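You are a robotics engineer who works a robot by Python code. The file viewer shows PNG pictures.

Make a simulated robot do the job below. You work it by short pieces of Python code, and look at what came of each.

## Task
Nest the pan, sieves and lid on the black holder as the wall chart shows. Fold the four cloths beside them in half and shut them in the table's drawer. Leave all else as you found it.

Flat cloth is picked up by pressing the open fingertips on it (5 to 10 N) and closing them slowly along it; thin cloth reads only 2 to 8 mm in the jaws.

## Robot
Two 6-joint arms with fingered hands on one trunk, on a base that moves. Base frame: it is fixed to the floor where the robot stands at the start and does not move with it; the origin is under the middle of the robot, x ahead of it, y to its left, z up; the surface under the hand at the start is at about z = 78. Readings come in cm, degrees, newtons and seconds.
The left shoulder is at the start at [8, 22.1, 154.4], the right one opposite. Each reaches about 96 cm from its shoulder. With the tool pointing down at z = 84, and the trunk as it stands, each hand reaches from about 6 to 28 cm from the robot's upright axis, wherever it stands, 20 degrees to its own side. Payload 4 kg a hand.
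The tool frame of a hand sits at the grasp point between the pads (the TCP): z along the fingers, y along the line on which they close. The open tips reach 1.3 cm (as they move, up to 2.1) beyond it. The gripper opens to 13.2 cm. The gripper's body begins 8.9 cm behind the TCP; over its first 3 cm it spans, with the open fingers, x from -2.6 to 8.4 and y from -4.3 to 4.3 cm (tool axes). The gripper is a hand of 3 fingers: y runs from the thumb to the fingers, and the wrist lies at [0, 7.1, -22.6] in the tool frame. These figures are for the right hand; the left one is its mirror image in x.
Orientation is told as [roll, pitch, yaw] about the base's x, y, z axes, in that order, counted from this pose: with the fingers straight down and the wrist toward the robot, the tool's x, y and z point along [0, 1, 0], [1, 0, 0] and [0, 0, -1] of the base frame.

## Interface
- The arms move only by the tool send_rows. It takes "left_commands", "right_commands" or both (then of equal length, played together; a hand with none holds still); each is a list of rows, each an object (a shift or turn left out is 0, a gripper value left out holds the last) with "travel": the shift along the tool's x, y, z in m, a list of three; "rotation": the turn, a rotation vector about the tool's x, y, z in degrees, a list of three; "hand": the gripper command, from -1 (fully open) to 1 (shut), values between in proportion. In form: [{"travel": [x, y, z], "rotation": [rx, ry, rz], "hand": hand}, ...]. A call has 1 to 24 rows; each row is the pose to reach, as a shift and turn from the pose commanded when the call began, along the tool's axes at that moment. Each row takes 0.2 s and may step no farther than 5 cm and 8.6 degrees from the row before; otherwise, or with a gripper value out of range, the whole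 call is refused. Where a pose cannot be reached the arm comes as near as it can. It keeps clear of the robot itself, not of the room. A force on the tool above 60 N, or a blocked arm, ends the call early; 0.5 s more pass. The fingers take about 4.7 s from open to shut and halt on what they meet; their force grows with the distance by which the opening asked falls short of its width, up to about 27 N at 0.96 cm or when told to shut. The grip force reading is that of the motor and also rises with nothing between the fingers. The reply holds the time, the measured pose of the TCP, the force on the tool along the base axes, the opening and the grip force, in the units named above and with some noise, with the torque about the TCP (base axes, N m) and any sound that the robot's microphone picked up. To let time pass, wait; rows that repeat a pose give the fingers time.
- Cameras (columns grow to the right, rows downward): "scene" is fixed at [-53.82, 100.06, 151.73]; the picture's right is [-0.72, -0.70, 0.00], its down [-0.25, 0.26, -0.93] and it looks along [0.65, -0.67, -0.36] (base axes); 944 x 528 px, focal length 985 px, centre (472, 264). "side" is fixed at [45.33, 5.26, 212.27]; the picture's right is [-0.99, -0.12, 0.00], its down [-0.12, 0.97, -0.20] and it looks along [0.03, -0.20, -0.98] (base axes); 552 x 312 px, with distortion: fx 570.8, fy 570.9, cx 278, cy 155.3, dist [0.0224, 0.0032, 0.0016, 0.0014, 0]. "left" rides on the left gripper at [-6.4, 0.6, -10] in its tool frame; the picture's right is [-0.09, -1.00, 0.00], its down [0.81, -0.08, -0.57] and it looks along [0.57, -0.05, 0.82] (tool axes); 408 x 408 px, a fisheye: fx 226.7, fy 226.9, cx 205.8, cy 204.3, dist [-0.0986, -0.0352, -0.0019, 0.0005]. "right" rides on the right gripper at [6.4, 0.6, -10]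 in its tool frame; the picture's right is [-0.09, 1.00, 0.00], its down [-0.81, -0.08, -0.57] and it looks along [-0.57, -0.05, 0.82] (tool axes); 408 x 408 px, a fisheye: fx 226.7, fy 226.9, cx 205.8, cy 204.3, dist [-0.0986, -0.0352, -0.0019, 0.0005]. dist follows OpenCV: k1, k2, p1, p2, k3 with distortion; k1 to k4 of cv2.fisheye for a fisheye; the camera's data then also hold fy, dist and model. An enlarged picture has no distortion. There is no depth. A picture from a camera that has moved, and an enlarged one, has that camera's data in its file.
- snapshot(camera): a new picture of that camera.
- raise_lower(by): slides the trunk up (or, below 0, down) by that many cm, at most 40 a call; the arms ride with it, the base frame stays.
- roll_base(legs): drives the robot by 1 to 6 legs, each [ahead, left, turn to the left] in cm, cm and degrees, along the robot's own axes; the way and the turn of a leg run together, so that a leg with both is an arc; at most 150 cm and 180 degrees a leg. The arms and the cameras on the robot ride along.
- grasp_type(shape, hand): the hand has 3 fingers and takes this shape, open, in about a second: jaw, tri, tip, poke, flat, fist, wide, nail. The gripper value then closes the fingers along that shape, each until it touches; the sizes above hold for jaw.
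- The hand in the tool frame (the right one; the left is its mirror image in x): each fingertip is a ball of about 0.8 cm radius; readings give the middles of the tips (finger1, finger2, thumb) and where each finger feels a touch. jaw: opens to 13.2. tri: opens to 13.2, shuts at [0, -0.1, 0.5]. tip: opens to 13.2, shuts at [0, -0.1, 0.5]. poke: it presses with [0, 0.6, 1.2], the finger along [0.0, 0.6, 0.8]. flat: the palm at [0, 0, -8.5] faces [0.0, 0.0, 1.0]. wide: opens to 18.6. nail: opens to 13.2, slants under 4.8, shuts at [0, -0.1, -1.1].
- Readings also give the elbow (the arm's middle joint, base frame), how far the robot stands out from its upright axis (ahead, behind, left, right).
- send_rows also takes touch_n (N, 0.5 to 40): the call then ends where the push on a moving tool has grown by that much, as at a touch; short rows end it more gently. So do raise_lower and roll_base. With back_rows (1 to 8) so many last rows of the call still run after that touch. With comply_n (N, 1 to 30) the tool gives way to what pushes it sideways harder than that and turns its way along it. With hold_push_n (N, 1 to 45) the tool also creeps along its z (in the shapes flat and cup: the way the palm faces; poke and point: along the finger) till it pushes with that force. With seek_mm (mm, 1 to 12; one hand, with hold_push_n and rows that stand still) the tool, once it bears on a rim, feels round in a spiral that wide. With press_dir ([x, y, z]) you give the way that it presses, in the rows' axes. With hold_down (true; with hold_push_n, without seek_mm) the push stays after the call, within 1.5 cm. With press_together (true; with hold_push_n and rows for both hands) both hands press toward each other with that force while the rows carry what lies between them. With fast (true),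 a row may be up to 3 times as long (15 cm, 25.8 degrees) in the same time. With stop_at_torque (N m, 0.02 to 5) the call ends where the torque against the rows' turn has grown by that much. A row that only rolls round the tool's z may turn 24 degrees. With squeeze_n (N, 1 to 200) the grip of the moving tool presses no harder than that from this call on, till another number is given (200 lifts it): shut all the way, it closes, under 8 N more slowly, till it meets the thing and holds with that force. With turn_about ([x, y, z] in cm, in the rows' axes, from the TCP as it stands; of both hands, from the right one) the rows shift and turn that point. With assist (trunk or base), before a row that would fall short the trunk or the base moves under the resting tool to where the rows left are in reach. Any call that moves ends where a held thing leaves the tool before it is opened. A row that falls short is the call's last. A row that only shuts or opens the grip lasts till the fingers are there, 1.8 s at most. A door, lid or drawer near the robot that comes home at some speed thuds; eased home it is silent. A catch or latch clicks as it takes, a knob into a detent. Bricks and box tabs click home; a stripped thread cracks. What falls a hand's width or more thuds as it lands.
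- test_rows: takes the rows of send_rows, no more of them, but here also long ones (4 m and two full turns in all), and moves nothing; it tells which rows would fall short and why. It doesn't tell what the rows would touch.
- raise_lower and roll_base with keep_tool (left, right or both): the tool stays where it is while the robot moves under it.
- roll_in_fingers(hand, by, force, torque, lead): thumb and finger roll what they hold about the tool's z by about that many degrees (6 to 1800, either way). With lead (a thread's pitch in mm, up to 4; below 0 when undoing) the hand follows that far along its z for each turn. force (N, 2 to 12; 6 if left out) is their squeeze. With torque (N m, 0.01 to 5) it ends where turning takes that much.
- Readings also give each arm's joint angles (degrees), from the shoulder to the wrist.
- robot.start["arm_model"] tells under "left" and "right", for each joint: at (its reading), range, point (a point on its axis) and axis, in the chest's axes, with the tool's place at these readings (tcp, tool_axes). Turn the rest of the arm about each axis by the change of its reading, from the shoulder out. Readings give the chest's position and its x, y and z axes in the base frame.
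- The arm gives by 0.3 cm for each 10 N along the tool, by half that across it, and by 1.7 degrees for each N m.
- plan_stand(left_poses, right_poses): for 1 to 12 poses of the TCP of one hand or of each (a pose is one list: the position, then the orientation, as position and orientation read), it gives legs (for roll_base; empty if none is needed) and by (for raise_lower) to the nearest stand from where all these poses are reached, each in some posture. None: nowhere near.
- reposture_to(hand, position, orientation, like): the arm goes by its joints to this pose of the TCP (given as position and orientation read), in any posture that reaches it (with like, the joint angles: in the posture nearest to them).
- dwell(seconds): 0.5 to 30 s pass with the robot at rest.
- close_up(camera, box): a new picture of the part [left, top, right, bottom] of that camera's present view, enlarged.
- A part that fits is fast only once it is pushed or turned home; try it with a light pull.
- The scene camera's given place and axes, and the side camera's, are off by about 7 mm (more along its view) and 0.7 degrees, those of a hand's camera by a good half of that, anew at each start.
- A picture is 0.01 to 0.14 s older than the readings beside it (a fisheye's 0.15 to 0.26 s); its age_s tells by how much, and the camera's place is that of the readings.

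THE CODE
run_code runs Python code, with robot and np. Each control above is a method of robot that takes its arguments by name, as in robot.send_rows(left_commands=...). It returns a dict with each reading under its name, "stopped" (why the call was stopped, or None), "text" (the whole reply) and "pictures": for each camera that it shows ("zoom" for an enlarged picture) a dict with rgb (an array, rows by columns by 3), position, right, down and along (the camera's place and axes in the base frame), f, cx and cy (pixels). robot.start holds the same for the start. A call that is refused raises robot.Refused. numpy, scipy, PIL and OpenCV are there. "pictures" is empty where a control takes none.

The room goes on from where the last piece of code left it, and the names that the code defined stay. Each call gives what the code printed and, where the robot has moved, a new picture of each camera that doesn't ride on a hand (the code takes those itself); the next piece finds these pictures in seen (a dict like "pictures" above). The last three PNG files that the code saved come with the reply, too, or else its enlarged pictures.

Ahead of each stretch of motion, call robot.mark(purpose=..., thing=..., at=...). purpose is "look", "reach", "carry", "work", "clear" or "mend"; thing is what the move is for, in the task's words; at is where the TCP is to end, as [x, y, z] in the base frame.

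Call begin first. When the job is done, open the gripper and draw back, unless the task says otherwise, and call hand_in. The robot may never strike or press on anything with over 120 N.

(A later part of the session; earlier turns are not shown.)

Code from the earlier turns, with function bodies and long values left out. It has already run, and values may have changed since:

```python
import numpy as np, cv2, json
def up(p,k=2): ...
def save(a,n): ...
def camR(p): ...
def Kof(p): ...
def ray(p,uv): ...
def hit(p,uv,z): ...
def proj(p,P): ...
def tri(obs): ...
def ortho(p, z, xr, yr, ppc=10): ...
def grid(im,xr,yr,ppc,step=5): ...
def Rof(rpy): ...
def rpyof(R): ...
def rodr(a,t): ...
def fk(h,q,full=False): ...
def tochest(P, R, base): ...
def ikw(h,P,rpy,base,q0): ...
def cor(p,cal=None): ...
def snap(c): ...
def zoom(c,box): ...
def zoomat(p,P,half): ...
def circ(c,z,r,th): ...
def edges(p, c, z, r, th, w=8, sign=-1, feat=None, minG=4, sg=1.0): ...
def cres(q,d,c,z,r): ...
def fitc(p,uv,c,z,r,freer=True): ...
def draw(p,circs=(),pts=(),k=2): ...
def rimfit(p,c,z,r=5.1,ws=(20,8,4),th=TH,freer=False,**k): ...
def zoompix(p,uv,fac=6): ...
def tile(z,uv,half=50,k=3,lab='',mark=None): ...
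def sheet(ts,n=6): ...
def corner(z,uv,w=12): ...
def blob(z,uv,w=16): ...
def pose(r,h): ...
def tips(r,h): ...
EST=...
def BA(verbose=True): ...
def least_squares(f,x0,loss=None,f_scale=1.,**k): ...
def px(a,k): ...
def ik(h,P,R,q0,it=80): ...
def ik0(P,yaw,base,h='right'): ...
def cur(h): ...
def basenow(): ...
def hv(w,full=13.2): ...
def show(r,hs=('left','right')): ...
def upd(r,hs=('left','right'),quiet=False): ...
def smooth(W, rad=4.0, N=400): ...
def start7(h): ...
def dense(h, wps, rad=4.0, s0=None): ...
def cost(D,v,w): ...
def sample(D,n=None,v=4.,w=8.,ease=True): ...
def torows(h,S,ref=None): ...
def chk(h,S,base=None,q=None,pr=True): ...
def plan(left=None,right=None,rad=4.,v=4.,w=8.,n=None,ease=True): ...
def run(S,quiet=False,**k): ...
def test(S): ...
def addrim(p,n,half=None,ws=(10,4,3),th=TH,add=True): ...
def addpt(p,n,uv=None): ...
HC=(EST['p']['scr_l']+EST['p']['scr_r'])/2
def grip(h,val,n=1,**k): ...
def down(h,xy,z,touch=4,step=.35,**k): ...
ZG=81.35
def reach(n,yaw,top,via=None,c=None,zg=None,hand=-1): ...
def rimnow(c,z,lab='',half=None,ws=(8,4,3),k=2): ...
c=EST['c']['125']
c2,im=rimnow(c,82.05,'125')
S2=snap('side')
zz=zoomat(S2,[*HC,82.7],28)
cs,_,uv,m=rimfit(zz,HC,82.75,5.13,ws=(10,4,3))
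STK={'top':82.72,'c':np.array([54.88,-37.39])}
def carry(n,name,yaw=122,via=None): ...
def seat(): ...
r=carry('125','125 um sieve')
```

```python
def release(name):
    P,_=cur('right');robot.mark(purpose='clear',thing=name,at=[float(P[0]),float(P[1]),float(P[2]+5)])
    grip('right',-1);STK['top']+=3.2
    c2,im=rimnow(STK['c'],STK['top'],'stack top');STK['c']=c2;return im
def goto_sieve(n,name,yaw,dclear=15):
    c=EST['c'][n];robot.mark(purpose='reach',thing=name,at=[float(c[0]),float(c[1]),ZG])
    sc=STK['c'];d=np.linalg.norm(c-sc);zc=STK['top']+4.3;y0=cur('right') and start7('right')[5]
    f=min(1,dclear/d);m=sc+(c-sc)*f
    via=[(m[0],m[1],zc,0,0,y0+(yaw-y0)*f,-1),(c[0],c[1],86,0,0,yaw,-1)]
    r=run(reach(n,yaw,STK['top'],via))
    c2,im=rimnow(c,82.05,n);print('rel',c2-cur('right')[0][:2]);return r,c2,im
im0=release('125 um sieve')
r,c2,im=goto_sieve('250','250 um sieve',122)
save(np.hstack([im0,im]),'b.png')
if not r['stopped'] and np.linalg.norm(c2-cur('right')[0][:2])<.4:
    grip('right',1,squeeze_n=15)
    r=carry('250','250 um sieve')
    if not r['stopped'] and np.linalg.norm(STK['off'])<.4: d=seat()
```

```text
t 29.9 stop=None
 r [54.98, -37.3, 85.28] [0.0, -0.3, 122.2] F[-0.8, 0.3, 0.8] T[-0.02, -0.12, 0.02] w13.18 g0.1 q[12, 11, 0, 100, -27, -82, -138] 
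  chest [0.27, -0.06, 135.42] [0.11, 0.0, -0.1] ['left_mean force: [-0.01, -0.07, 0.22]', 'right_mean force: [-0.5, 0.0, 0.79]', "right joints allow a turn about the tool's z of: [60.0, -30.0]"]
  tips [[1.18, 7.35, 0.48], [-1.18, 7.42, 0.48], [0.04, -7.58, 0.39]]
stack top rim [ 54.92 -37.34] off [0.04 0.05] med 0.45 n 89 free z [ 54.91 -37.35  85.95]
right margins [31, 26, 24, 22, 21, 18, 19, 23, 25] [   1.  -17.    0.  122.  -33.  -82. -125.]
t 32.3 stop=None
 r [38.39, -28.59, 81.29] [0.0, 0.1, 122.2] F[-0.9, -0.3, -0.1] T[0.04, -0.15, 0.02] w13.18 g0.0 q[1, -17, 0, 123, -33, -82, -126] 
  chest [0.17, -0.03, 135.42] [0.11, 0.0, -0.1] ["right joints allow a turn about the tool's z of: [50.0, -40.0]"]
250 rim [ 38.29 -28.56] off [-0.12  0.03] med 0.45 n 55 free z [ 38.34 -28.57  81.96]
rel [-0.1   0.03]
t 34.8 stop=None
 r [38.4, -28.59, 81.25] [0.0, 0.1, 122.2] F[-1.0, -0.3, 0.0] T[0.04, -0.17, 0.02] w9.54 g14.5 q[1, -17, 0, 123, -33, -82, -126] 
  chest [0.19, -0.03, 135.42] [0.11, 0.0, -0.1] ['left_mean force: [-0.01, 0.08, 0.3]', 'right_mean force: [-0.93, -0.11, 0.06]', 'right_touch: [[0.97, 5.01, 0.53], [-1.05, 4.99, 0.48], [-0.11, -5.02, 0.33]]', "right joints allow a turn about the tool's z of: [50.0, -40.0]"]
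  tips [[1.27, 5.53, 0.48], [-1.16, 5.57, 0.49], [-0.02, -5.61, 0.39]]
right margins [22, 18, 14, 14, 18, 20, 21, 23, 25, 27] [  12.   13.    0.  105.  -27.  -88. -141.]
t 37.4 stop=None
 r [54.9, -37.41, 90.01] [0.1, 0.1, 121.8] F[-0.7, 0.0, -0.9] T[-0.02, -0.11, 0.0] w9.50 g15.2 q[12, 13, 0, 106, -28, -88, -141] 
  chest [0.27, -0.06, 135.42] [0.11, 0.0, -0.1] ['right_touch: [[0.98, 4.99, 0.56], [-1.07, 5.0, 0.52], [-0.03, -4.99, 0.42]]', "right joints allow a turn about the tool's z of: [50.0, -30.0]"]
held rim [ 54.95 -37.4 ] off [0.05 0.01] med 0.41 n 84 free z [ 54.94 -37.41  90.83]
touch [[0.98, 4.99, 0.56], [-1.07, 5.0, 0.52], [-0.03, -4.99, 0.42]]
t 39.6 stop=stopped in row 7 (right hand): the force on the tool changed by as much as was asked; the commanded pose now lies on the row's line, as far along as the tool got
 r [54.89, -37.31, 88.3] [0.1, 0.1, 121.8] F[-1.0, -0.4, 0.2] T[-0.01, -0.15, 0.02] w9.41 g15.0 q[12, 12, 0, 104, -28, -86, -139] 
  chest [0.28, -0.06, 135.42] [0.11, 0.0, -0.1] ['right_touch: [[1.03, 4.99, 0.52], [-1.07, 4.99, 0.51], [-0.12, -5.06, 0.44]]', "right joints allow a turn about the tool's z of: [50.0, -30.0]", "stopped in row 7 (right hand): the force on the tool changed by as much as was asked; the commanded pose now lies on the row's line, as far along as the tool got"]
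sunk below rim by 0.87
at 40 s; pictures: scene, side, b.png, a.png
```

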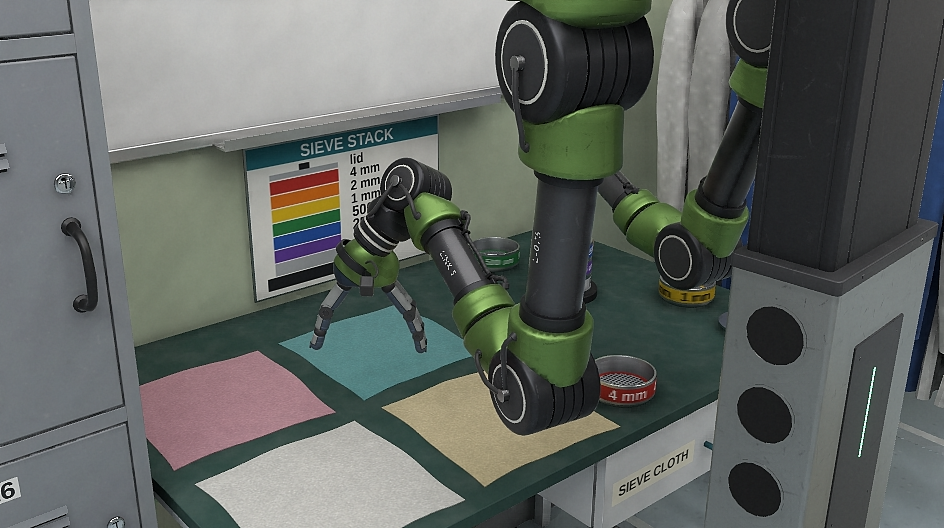

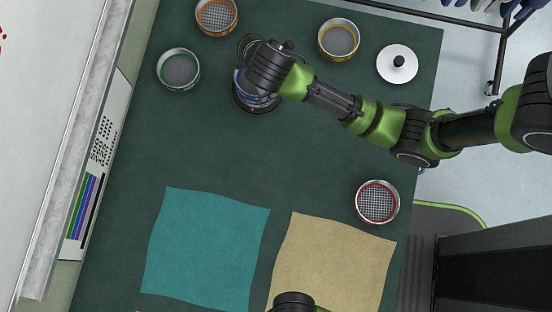

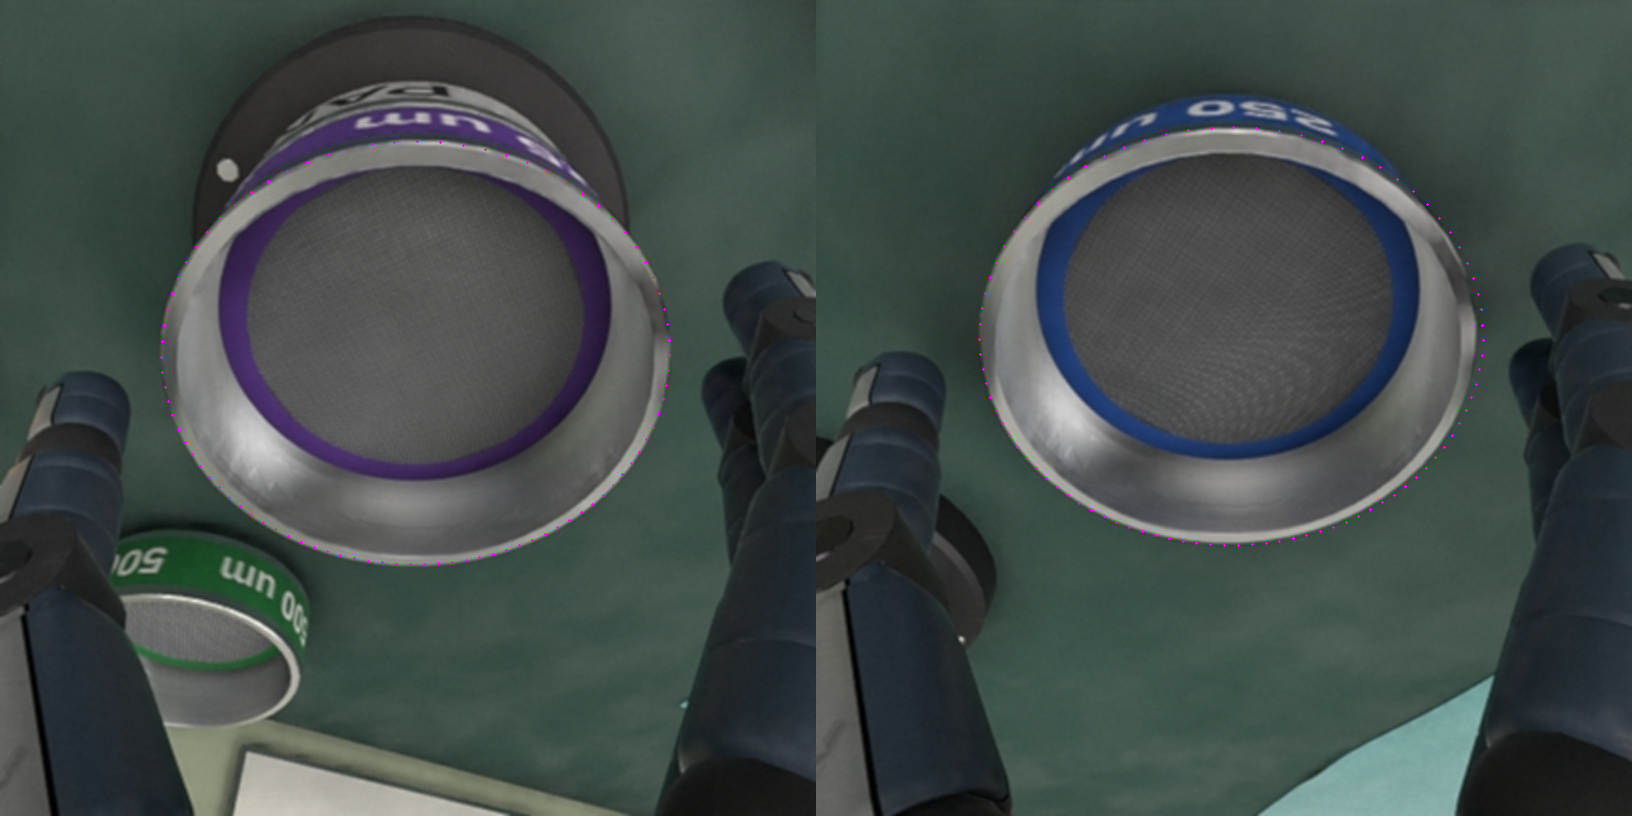

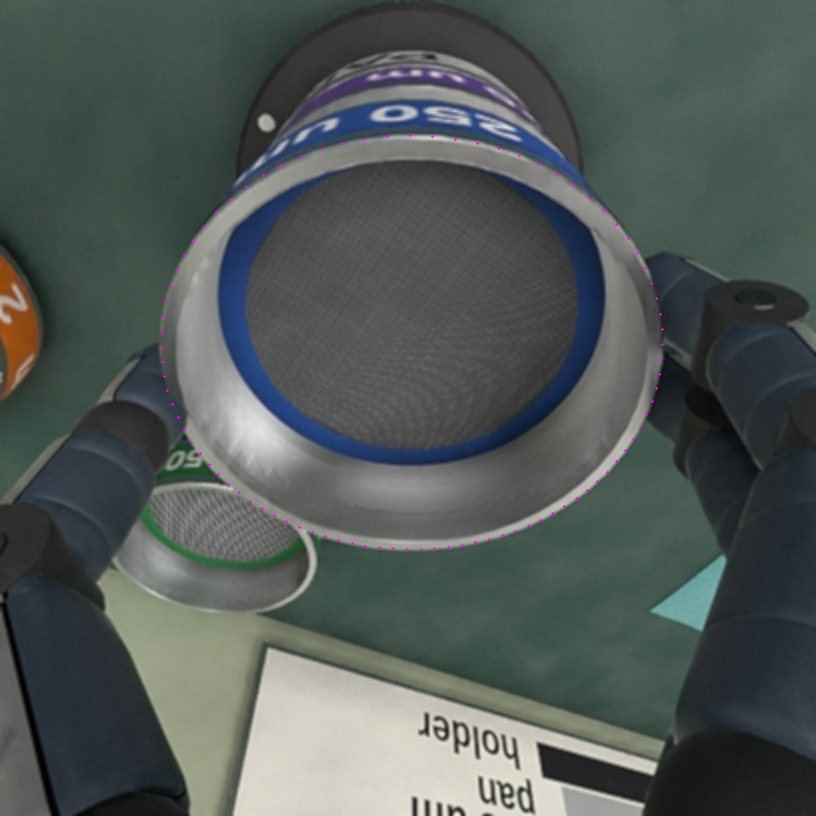

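```python
def viaout(dclear=14.,yaw=122):
    def via(w,zc):
        sc=STK['c'];d=np.linalg.norm(w[:2]-sc);f=min(1,dclear/d);m=sc+(w[:2]-sc)*f
        return [(w[0],w[1],min(zc-1,w[2]+5),0,0,w[5],1),(m[0],m[1],zc,0,0,yaw+(w[5]-yaw)*f,1)]
    return via
def cycle(prev,n,name,yaw,yawp=122,dclear=15):
    im0=release(prev)
    r,c2,im=goto_sieve(n,name,yaw,dclear)
    save(np.hstack([im0,im]),'b.png')
    if not r['stopped'] and np.linalg.norm(c2-cur('right')[0][:2])<.4:
        r=grip('right',1,squeeze_n=15)
        if not 9<r['right_width']<10: return
        r=carry(n,name,yawp,viaout(14.5,yawp))
        if not r['stopped'] and np.linalg.norm(STK['off'])<.4: return seat()
cycle('250 um sieve','500','500 um sieve',136,124)
```

```text
t 40.9 stop=None
 r [54.89, -37.29, 88.29] [0.1, 0.2, 121.8] F[-1.0, 0.0, -0.4] T[-0.02, -0.17, 0.01] w13.18 g0.1 q[12, 12, 0, 104, -28, -86, -139] 
  chest [0.28, -0.05, 135.42] [0.11, 0.0, -0.1] ['left_mean force: [-0.19, 0.02, 0.49]', 'right_mean force: [-0.96, -0.14, 0.07]', "right joints allow a turn about the tool's z of: [50.0, -30.0]"]
  tips [[1.16, 7.41, 0.52], [-1.23, 7.43, 0.58], [0.02, -7.63, 0.46]]
stack top rim [ 54.96 -37.31] off [0.04 0.04] med 0.46 n 84 free z [ 54.94 -37.32  89.16]
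right margins [26, 23, 26, 27, 27, 27, 28, 31, 34, 35] [  11.   44.    0.   40.  -26.  -52. -137.]
t 43.5 stop=None
 r [74.42, -38.94, 81.27] [-0.2, -0.4, 135.9] F[-0.8, 0.3, -0.3] T[-0.08, -0.14, 0.01] w13.18 g0.0 q[11, 44, 0, 42, -26, -53, -137] 
  chest [0.37, -0.07, 135.42] [0.11, 0.0, -0.1] ["right joints allow a turn about the tool's z of: [20.0, -20.0]"]
500 rim [ 74.27 -39.  ] off [-0.14 -0.03] med 0.65 n 51 free z [ 74.33 -39.01  81.93]
rel [-0.15 -0.06]
t 45.5 stop=None
 r [74.43, -38.95, 81.24] [-0.2, -0.4, 135.8] F[-0.4, 0.0, -0.4] T[-0.04, -0.12, 0.01] w9.50 g14.7 q[11, 43, 0, 42, -26, -53, -137] 
  chest [0.39, -0.08, 135.42] [0.11, 0.0, -0.1] ['left_mean force: [-0.21, 0.02, 0.54]', 'right_mean force: [-0.59, 0.22, -0.14]', 'right_touch: [[1.09, 5.11, 0.41], [-1.01, 5.14, 0.47], [0.07, -5.08, 0.34]]', "right joints allow a turn about the tool's z of: [20.0, -20.0]"]
  tips [[1.17, 5.76, 0.46], [-1.24, 5.55, 0.52], [-0.08, -5.58, 0.49]]
right margins [34, 31, 29, 27, 26, 25, 25, 25, 23, 22, 23] [  12.   15.    0.  108.  -26.  -92. -145.]
t 48.3 stop=None
 r [54.88, -37.35, 93.17] [0.1, 0.0, 124.3] F[-0.6, 0.2, -1.4] T[-0.01, -0.11, 0.0] w9.44 g14.7 q[12, 15, 0, 109, -26, -92, -145] 
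  chest [0.32, -0.08, 135.42] [0.11, 0.0, -0.1] ['right_touch: [[1.1, 5.05, 0.44], [-0.86, 5.14, 0.53], [-0.04, -5.01, 0.42]]', "right joints allow a turn about the tool's z of: [40.0, -30.0]"]
held rim [ 54.82 -37.38] off [-0.06 -0.03] med 0.43 n 84 free z [ 54.83 -37.38  93.96]
touch [[1.1, 5.05, 0.44], [-0.86, 5.14, 0.53], [-0.04, -5.01, 0.42]]
t 50.4 stop=stopped in row 7 (right hand): the force on the tool changed by as much as was asked; the commanded pose now lies on the row's line, as far along as the tool got
 r [55.09, -37.27, 91.53] [0.1, -0.3, 124.4] F[-0.5, 0.3, 0.8] T[0.05, -0.02, 0.01] w9.44 g15.1 q[12, 14, 0, 107, -26, -90, -144] 
  chest [0.3, -0.06, 135.42] [0.11, 0.0, -0.1] ['right_touch: [[1.08, 5.05, 0.56], [-0.85, 5.13, 0.46], [0.1, -4.97, 0.48]]', "right joints allow a turn about the tool's z of: [50.0, -30.0]", "stopped in row 7 (right hand): the force on the tool changed by as much as was asked; the commanded pose now lies on the row's line, as far along as the tool got"]
sunk below rim by 0.83
at 50 s; pictures: scene, side, b.png, a.png
```

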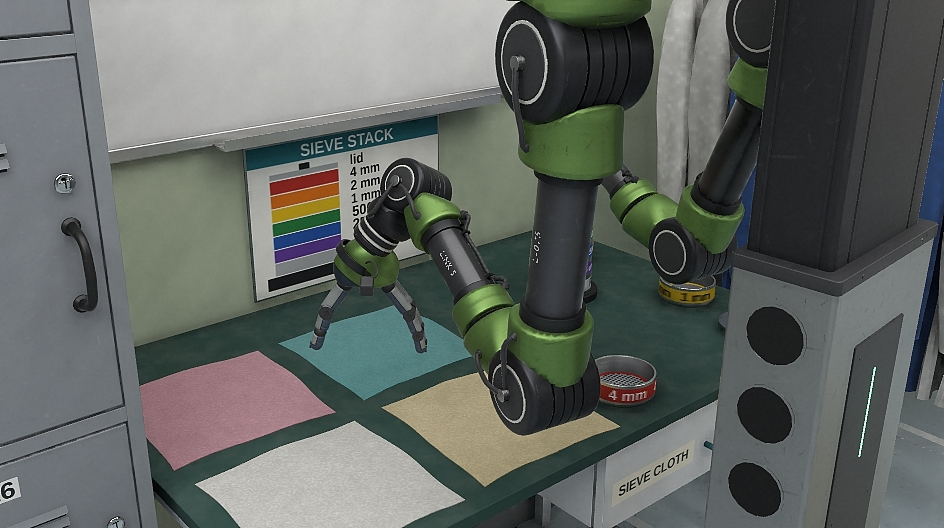

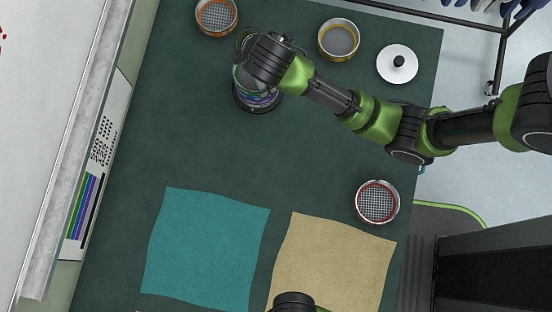

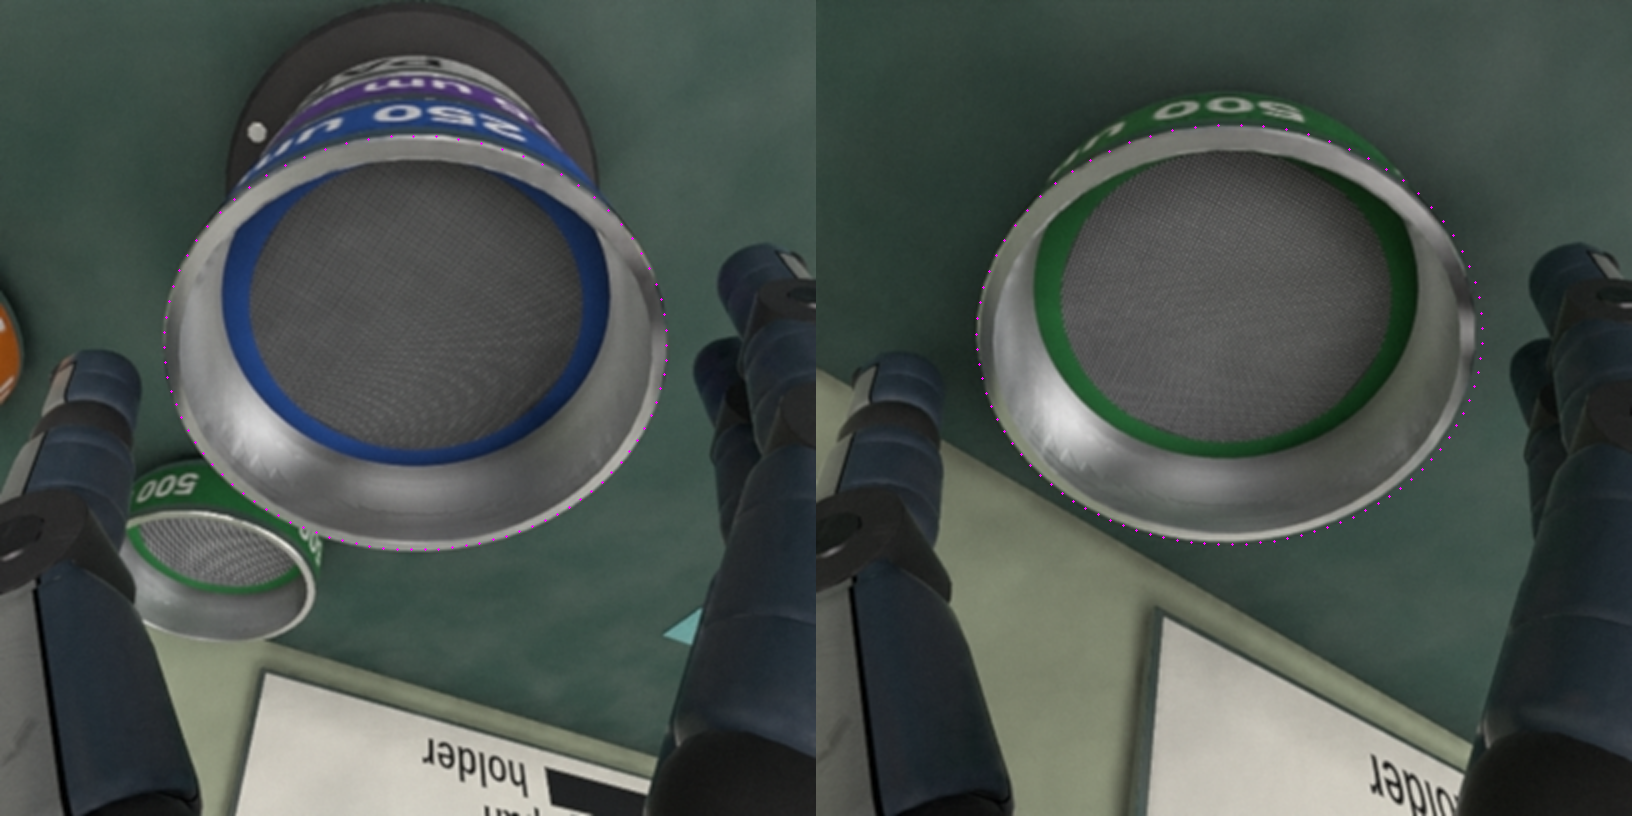

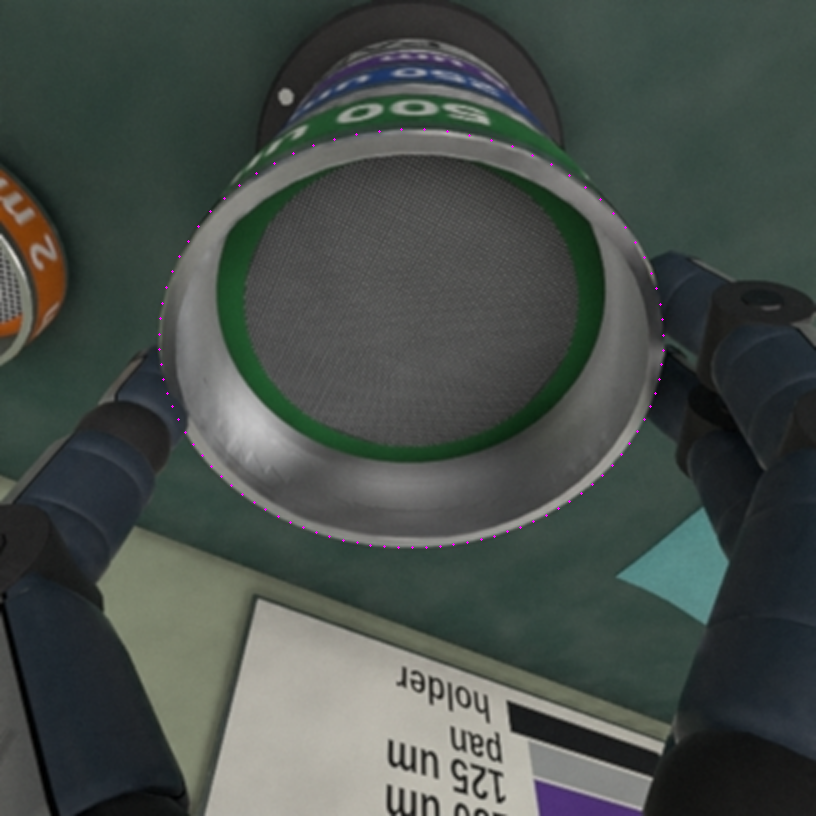

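```python
cycle('500 um sieve','1','1 mm sieve',110,124)
```

```text
t 51.7 stop=None
 r [55.04, -37.3, 91.54] [0.2, 0.0, 124.3] F[0.1, 0.4, 0.1] T[-0.06, 0.02, -0.01] w13.18 g0.0 q[12, 14, 0, 107, -26, -90, -144] 
  chest [0.28, -0.06, 135.42] [0.11, 0.0, -0.1] ['left_mean force: [-0.02, 0.02, 0.51]', 'right_mean force: [0.0, 0.2, 0.32]', "right joints allow a turn about the tool's z of: [50.0, -30.0]"]
  tips [[1.14, 7.4, 0.49], [-1.2, 7.34, 0.54], [0.01, -7.57, 0.39]]
stack top rim [ 55.01 -37.32] off [ 0.06 -0.01] med 0.48 n 86 free z [ 55.   -37.33  92.36]
right margins [23, 18, 18, 17, 17, 18, 18, 19, 19, 20, 21] [  41.   -4.    0.  110.  -19.  -71. -151.]
t 54.5 stop=None
 r [36.92, -51.88, 81.21] [-0.4, 0.1, 110.0] F[0.0, 0.5, 0.0] T[-0.09, -0.01, -0.02] w13.18 g0.1 q[41, -4, 0, 111, -19, -71, -151] 
  chest [0.2, -0.08, 135.42] [0.11, 0.0, -0.1] ["right joints allow a turn about the tool's z of: [70.0, -10.0]"]
1 rim [ 36.91 -51.94] off [ 0.03 -0.06] med 0.66 n 89 free z [ 36.94 -51.94  81.98]
rel [-0.01 -0.06]
t 56.8 stop=None
 r [36.92, -51.85, 81.24] [-0.4, 0.1, 110.0] F[0.2, -0.1, 0.0] T[-0.01, -0.03, -0.01] w9.73 g15.2 q[41, -4, 0, 111, -19, -71, -151] 
  chest [0.21, -0.08, 135.42] [0.11, 0.0, -0.1] ['left_mean force: [-0.09, 0.07, 0.51]', 'right_mean force: [-0.22, 0.32, 0.02]', 'right_touch: [[1.13, 5.03, 0.57], [-1.04, 5.08, 0.65], [0.05, -4.99, 0.44]]', "right joints allow a turn about the tool's z of: [70.0, -10.0]"]
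  tips [[1.19, 5.64, 0.58], [-1.2, 5.56, 0.52], [-0.04, -5.63, 0.41]]
right margins [20, 19, 18, 18, 18, 17, 15, 15, 15, 16, 17, 19] [  12.   17.    0.  111.  -26.  -96. -147.]
t 59.7 stop=None
 r [55.06, -37.3, 96.36] [0.4, -0.1, 123.8] F[-0.8, 0.0, -1.6] T[-0.01, -0.13, 0.01] w9.63 g15.4 q[12, 17, 0, 111, -27, -97, -147] 
  chest [0.28, -0.08, 135.42] [0.11, 0.0, -0.1] ['right_touch: [[1.13, 5.05, 0.56], [-0.97, 5.17, 0.57], [-0.02, -5.0, 0.33]]', "right joints allow a turn about the tool's z of: [40.0, -30.0]"]
held rim [ 55.03 -37.36] off [-0.03 -0.06] med 0.40 n 84 free z [ 55.04 -37.35  97.15]
touch [[1.13, 5.05, 0.56], [-0.97, 5.17, 0.57], [-0.02, -5.0, 0.33]]
t 61.8 stop=stopped in row 7 (right hand): the force on the tool changed by as much as was asked; the commanded pose now lies on the row's line, as far along as the tool got
 r [55.08, -37.22, 94.7] [-0.3, 0.0, 123.8] F[-1.0, -0.2, 0.9] T[0.06, -0.05, 0.03] w9.60 g14.9 q[12, 16, 0, 110, -26, -94, -145] 
  chest [0.29, -0.07, 135.42] [0.11, 0.0, -0.1] ['right_touch: [[1.13, 5.12, 0.52], [-0.92, 5.11, 0.54], [0.01, -4.97, 0.4]]', "right joints allow a turn about the tool's z of: [40.0, -30.0]", "stopped in row 7 (right hand): the force on the tool changed by as much as was asked; the commanded pose now lies on the row's line, as far along as the tool got"]
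sunk below rim by 0.86
at 62 s; pictures: scene, side, b.png, a.png
```

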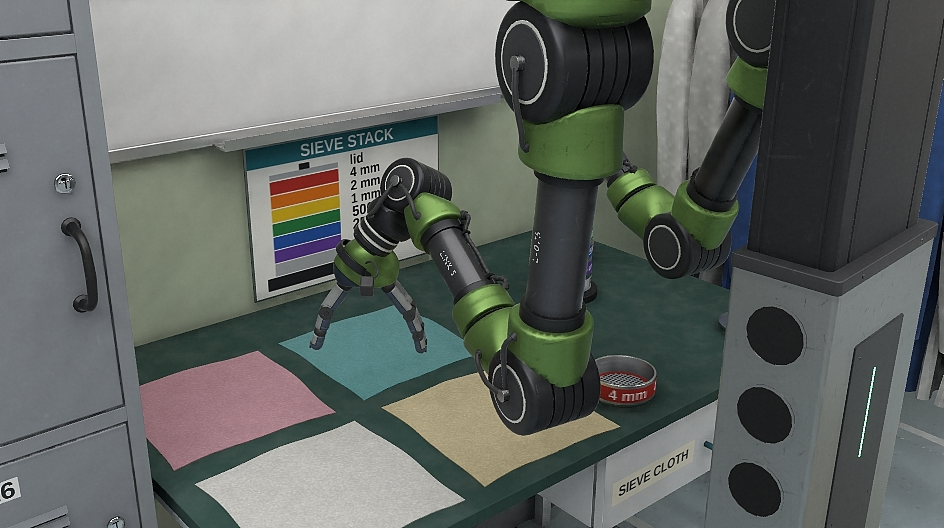

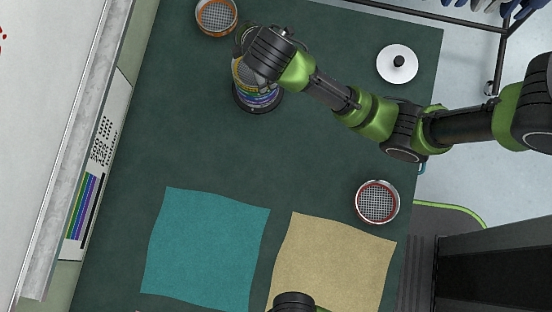

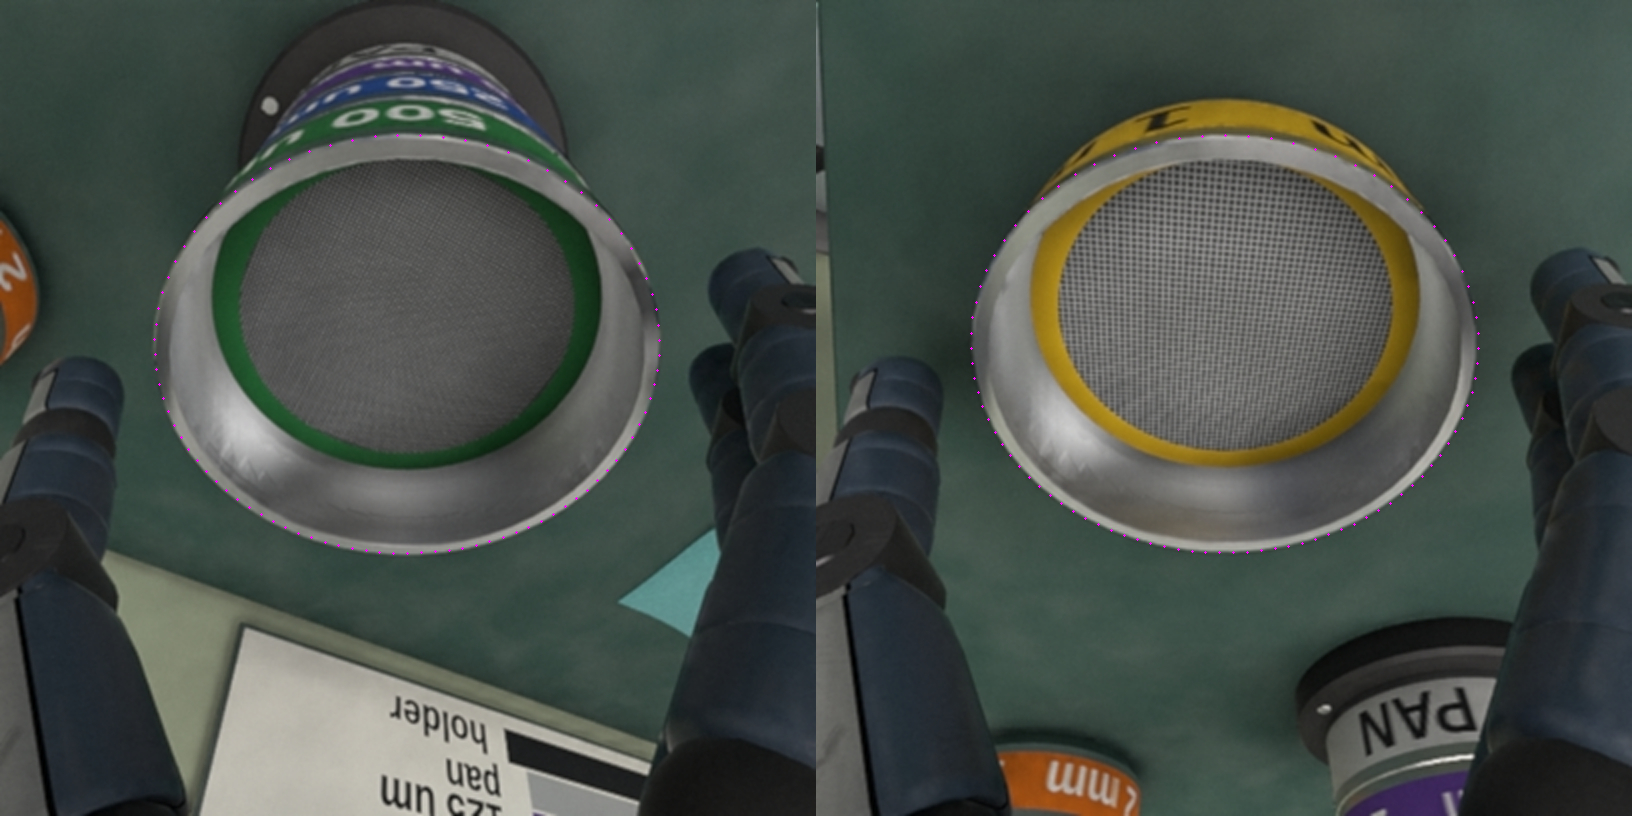

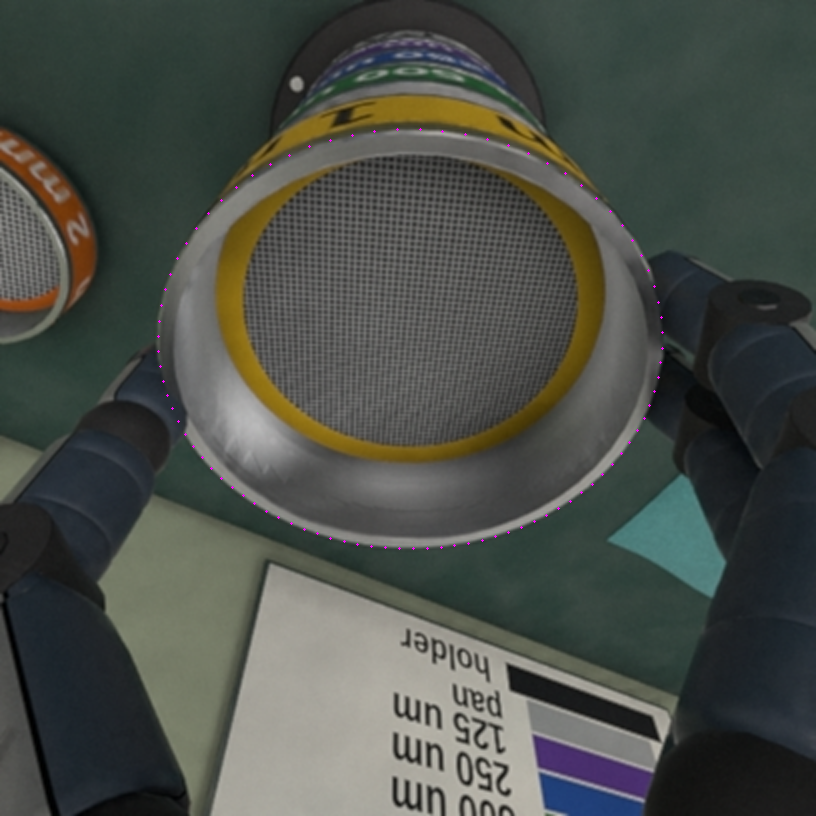

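```python
b=basenow()
for yaw in (116,124):
    q,e,m=ik0((*EST['c']['2'],81.35),yaw,b);p,r_,pt,ax=fk('right',q,True);pt=pt+np.array([b[0],b[1],b[3]])
    print(yaw,q.round(),m,'\nelbow',pt[2],'forearm',pt[3],'wrist',pt[4])
    L=np.linspace(pt[3],pt[4],8);print(np.c_[L,np.maximum(0,np.linalg.norm(L[:,:2]-STK['c'],axis=1)-5.15),L[:,2]-95.55])
save(up(zoom('scene',[590,120,790,320]),1.6),'a.png')
```

```text
116 [  25.   43.    0.   42.  -29.  -56. -130.] 39.92999692383905 
elbow [ 33.81 -33.84 110.68] forearm [ 43.42 -38.25 105.94] wrist [ 64.49 -47.91 103.92]
[[ 43.42 -38.25 105.94   6.48  10.39]
 [ 46.43 -39.63 105.65   3.74  10.1 ]
 [ 49.44 -41.01 105.36   1.53   9.81]
 [ 52.45 -42.39 105.07   0.53   9.52]
 [ 55.46 -43.77 104.78   1.31   9.23]
 [ 58.47 -45.15 104.49   3.41   8.94]
 [ 61.48 -46.53 104.21   6.1    8.66]
 [ 64.49 -47.91 103.92   9.06   8.37]]
124 [  25.   41.    0.   45.  -24.  -53. -141.] 31.365166852339257 
elbow [ 33.01 -33.87 109.88] forearm [ 42.66 -38.45 105.39] wrist [ 63.63 -48.4  103.92]
[[ 42.66 -38.45 105.39   7.25   9.84]
 [ 45.66 -39.87 105.18   4.55   9.63]
 [ 48.65 -41.29 104.97   2.35   9.42]
 [ 51.65 -42.71 104.76   1.21   9.21]
 [ 54.65 -44.14 104.55   1.68   9.  ]
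 [ 57.64 -45.56 104.34   3.5    8.79]
 [ 60.64 -46.98 104.13   6.03   8.58]
 [ 63.63 -48.4  103.92   8.89   8.37]]
at 62 s; pictures: a.png
```

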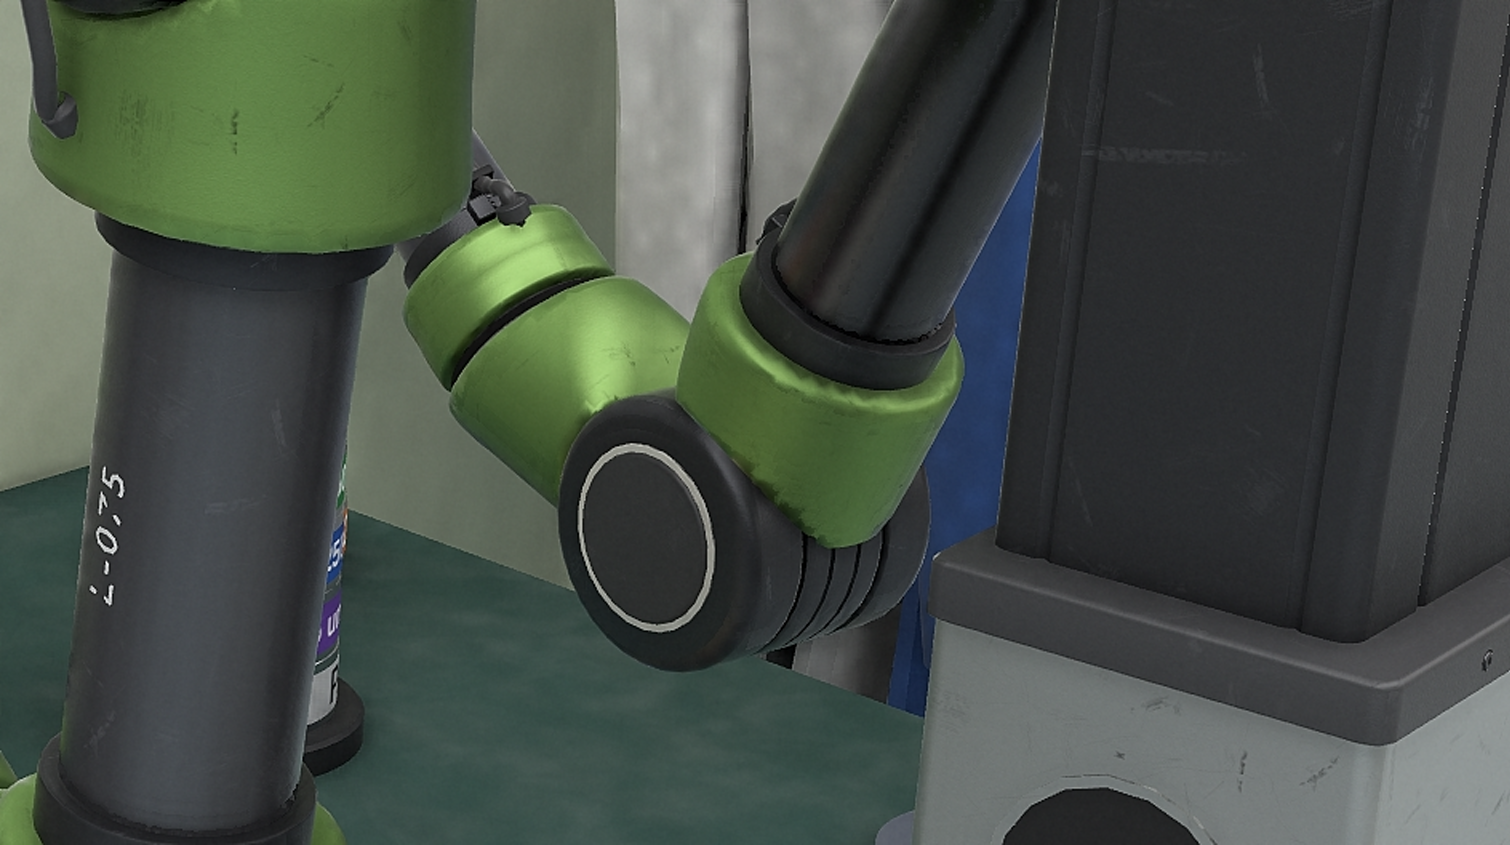

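```python
def cycle(prev,n,name,yaw,yawp=122,dclear=15,dc2=14.5):
    im0=release(prev)
    r,c2,im=goto_sieve(n,name,yaw,dclear)
    save(np.hstack([im0,im]),'b.png')
    if not r['stopped'] and np.linalg.norm(c2-cur('right')[0][:2])<.4:
        r=grip('right',1,squeeze_n=15)
        if not 9<r['right_width']<10: return
        r=carry(n,name,yawp,viaout(dc2,yawp))
        if not r['stopped'] and np.linalg.norm(STK['off'])<.4: return seat()
cycle('1 mm sieve','2','2 mm sieve',120,128,18.5,17.5)
```

```text
t 63.1 stop=None
 r [55.03, -37.27, 94.71] [-0.3, 0.2, 123.8] F[-0.5, -0.4, 0.5] T[0.07, -0.07, 0.02] w13.18 g0.0 q[12, 16, 0, 110, -27, -94, -145] 
  chest [0.28, -0.06, 135.42] [0.11, 0.0, -0.1] ['left_mean force: [-0.2, 0.26, 0.47]', 'right_mean force: [-0.52, -0.22, 0.54]', "right joints allow a turn about the tool's z of: [40.0, -30.0]"]
  tips [[1.23, 7.48, 0.47], [-1.21, 7.42, 0.6], [-0.03, -7.5, 0.36]]
stack top rim [ 55.05 -37.31] off [0.03 0.01] med 0.53 n 84 free z [ 55.03 -37.32  95.56]
right margins [18, 15, 18, 21, 22, 23, 25, 27, 29, 32, 35, 37] [  25.   42.    0.   43.  -27.  -54. -135.]
t 66.0 stop=None
 r [67.59, -54.39, 81.3] [0.1, -0.2, 120.1] F[-0.6, 0.0, 0.2] T[-0.01, -0.07, 0.02] w13.18 g0.1 q[25, 42, 0, 45, -26, -55, -136] 
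  chest [0.36, -0.12, 135.42] [0.11, 0.0, -0.1] ["right joints allow a turn about the tool's z of: [30.0, -20.0]"]
2 rim [ 67.44 -54.38] off [-0.06 -0.01] med 0.62 n 48 free z [ 67.5  -54.41  81.92]
rel [-0.15  0.01]
t 68.7 stop=None
 r [67.56, -54.39, 81.24] [0.1, -0.2, 120.1] F[-0.5, 0.2, 0.1] T[-0.06, -0.08, 0.01] w9.44 g15.3 q[25, 42, 0, 45, -26, -55, -136] 
  chest [0.36, -0.14, 135.42] [0.11, 0.0, -0.1] ['left_mean force: [-0.19, 0.25, 0.48]', 'right_mean force: [-0.38, 0.09, 0.19]', 'right_touch: [[0.97, 5.05, 0.52], [-1.1, 5.14, 0.45], [-0.14, -4.94, 0.44]]', "right joints allow a turn about the tool's z of: [30.0, -20.0]"]
  tips [[1.2, 5.59, 0.49], [-1.26, 5.68, 0.54], [-0.02, -5.61, 0.34]]
right margins [35, 32, 29, 27, 25, 23, 21, 20, 19, 17, 15, 14, 16] [  13.   20.    0.  114.  -24.  -99. -152.]
t 72.6 stop=None
 r [55.01, -37.25, 99.54] [0.1, -0.1, 127.9] F[-0.9, 0.1, -1.1] T[-0.04, -0.14, 0.02] w9.44 g14.7 q[13, 20, 0, 114, -24, -100, -152] 
  chest [0.31, -0.07, 135.42] [0.11, 0.0, -0.1] ['right_touch: [[1.03, 5.1, 0.58], [-1.07, 5.1, 0.48], [-0.13, -4.97, 0.47]]', "right joints allow a turn about the tool's z of: [40.0, -20.0]"]
held rim [ 54.92 -37.24] off [-0.09  0.01] med 0.42 n 84 free z [ 54.93 -37.23 100.32]
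touch [[1.03, 5.1, 0.58], [-1.07, 5.1, 0.48], [-0.13, -4.97, 0.47]]
t 74.7 stop=stopped in row 7 (right hand): the force on the tool changed by as much as was asked; the commanded pose now lies on the row's line, as far along as the tool got
 r [55.17, -37.34, 97.94] [-0.4, 0.0, 127.9] F[-1.4, 0.1, 1.2] T[0.03, -0.09, 0.03] w9.44 g15.3 q[13, 18, 0, 113, -24, -97, -151] 
  chest [0.29, -0.07, 135.42] [0.11, 0.0, -0.1] ['right_touch: [[1.02, 5.13, 0.51], [-1.1, 5.11, 0.46], [-0.15, -4.91, 0.45]]', "right joints allow a turn about the tool's z of: [40.0, -20.0]", "stopped in row 7 (right hand): the force on the tool changed by as much as was asked; the commanded pose now lies on the row's line, as far along as the tool got"]
sunk below rim by 0.82
at 75 s; pictures: scene, side, b.png, a.png
```

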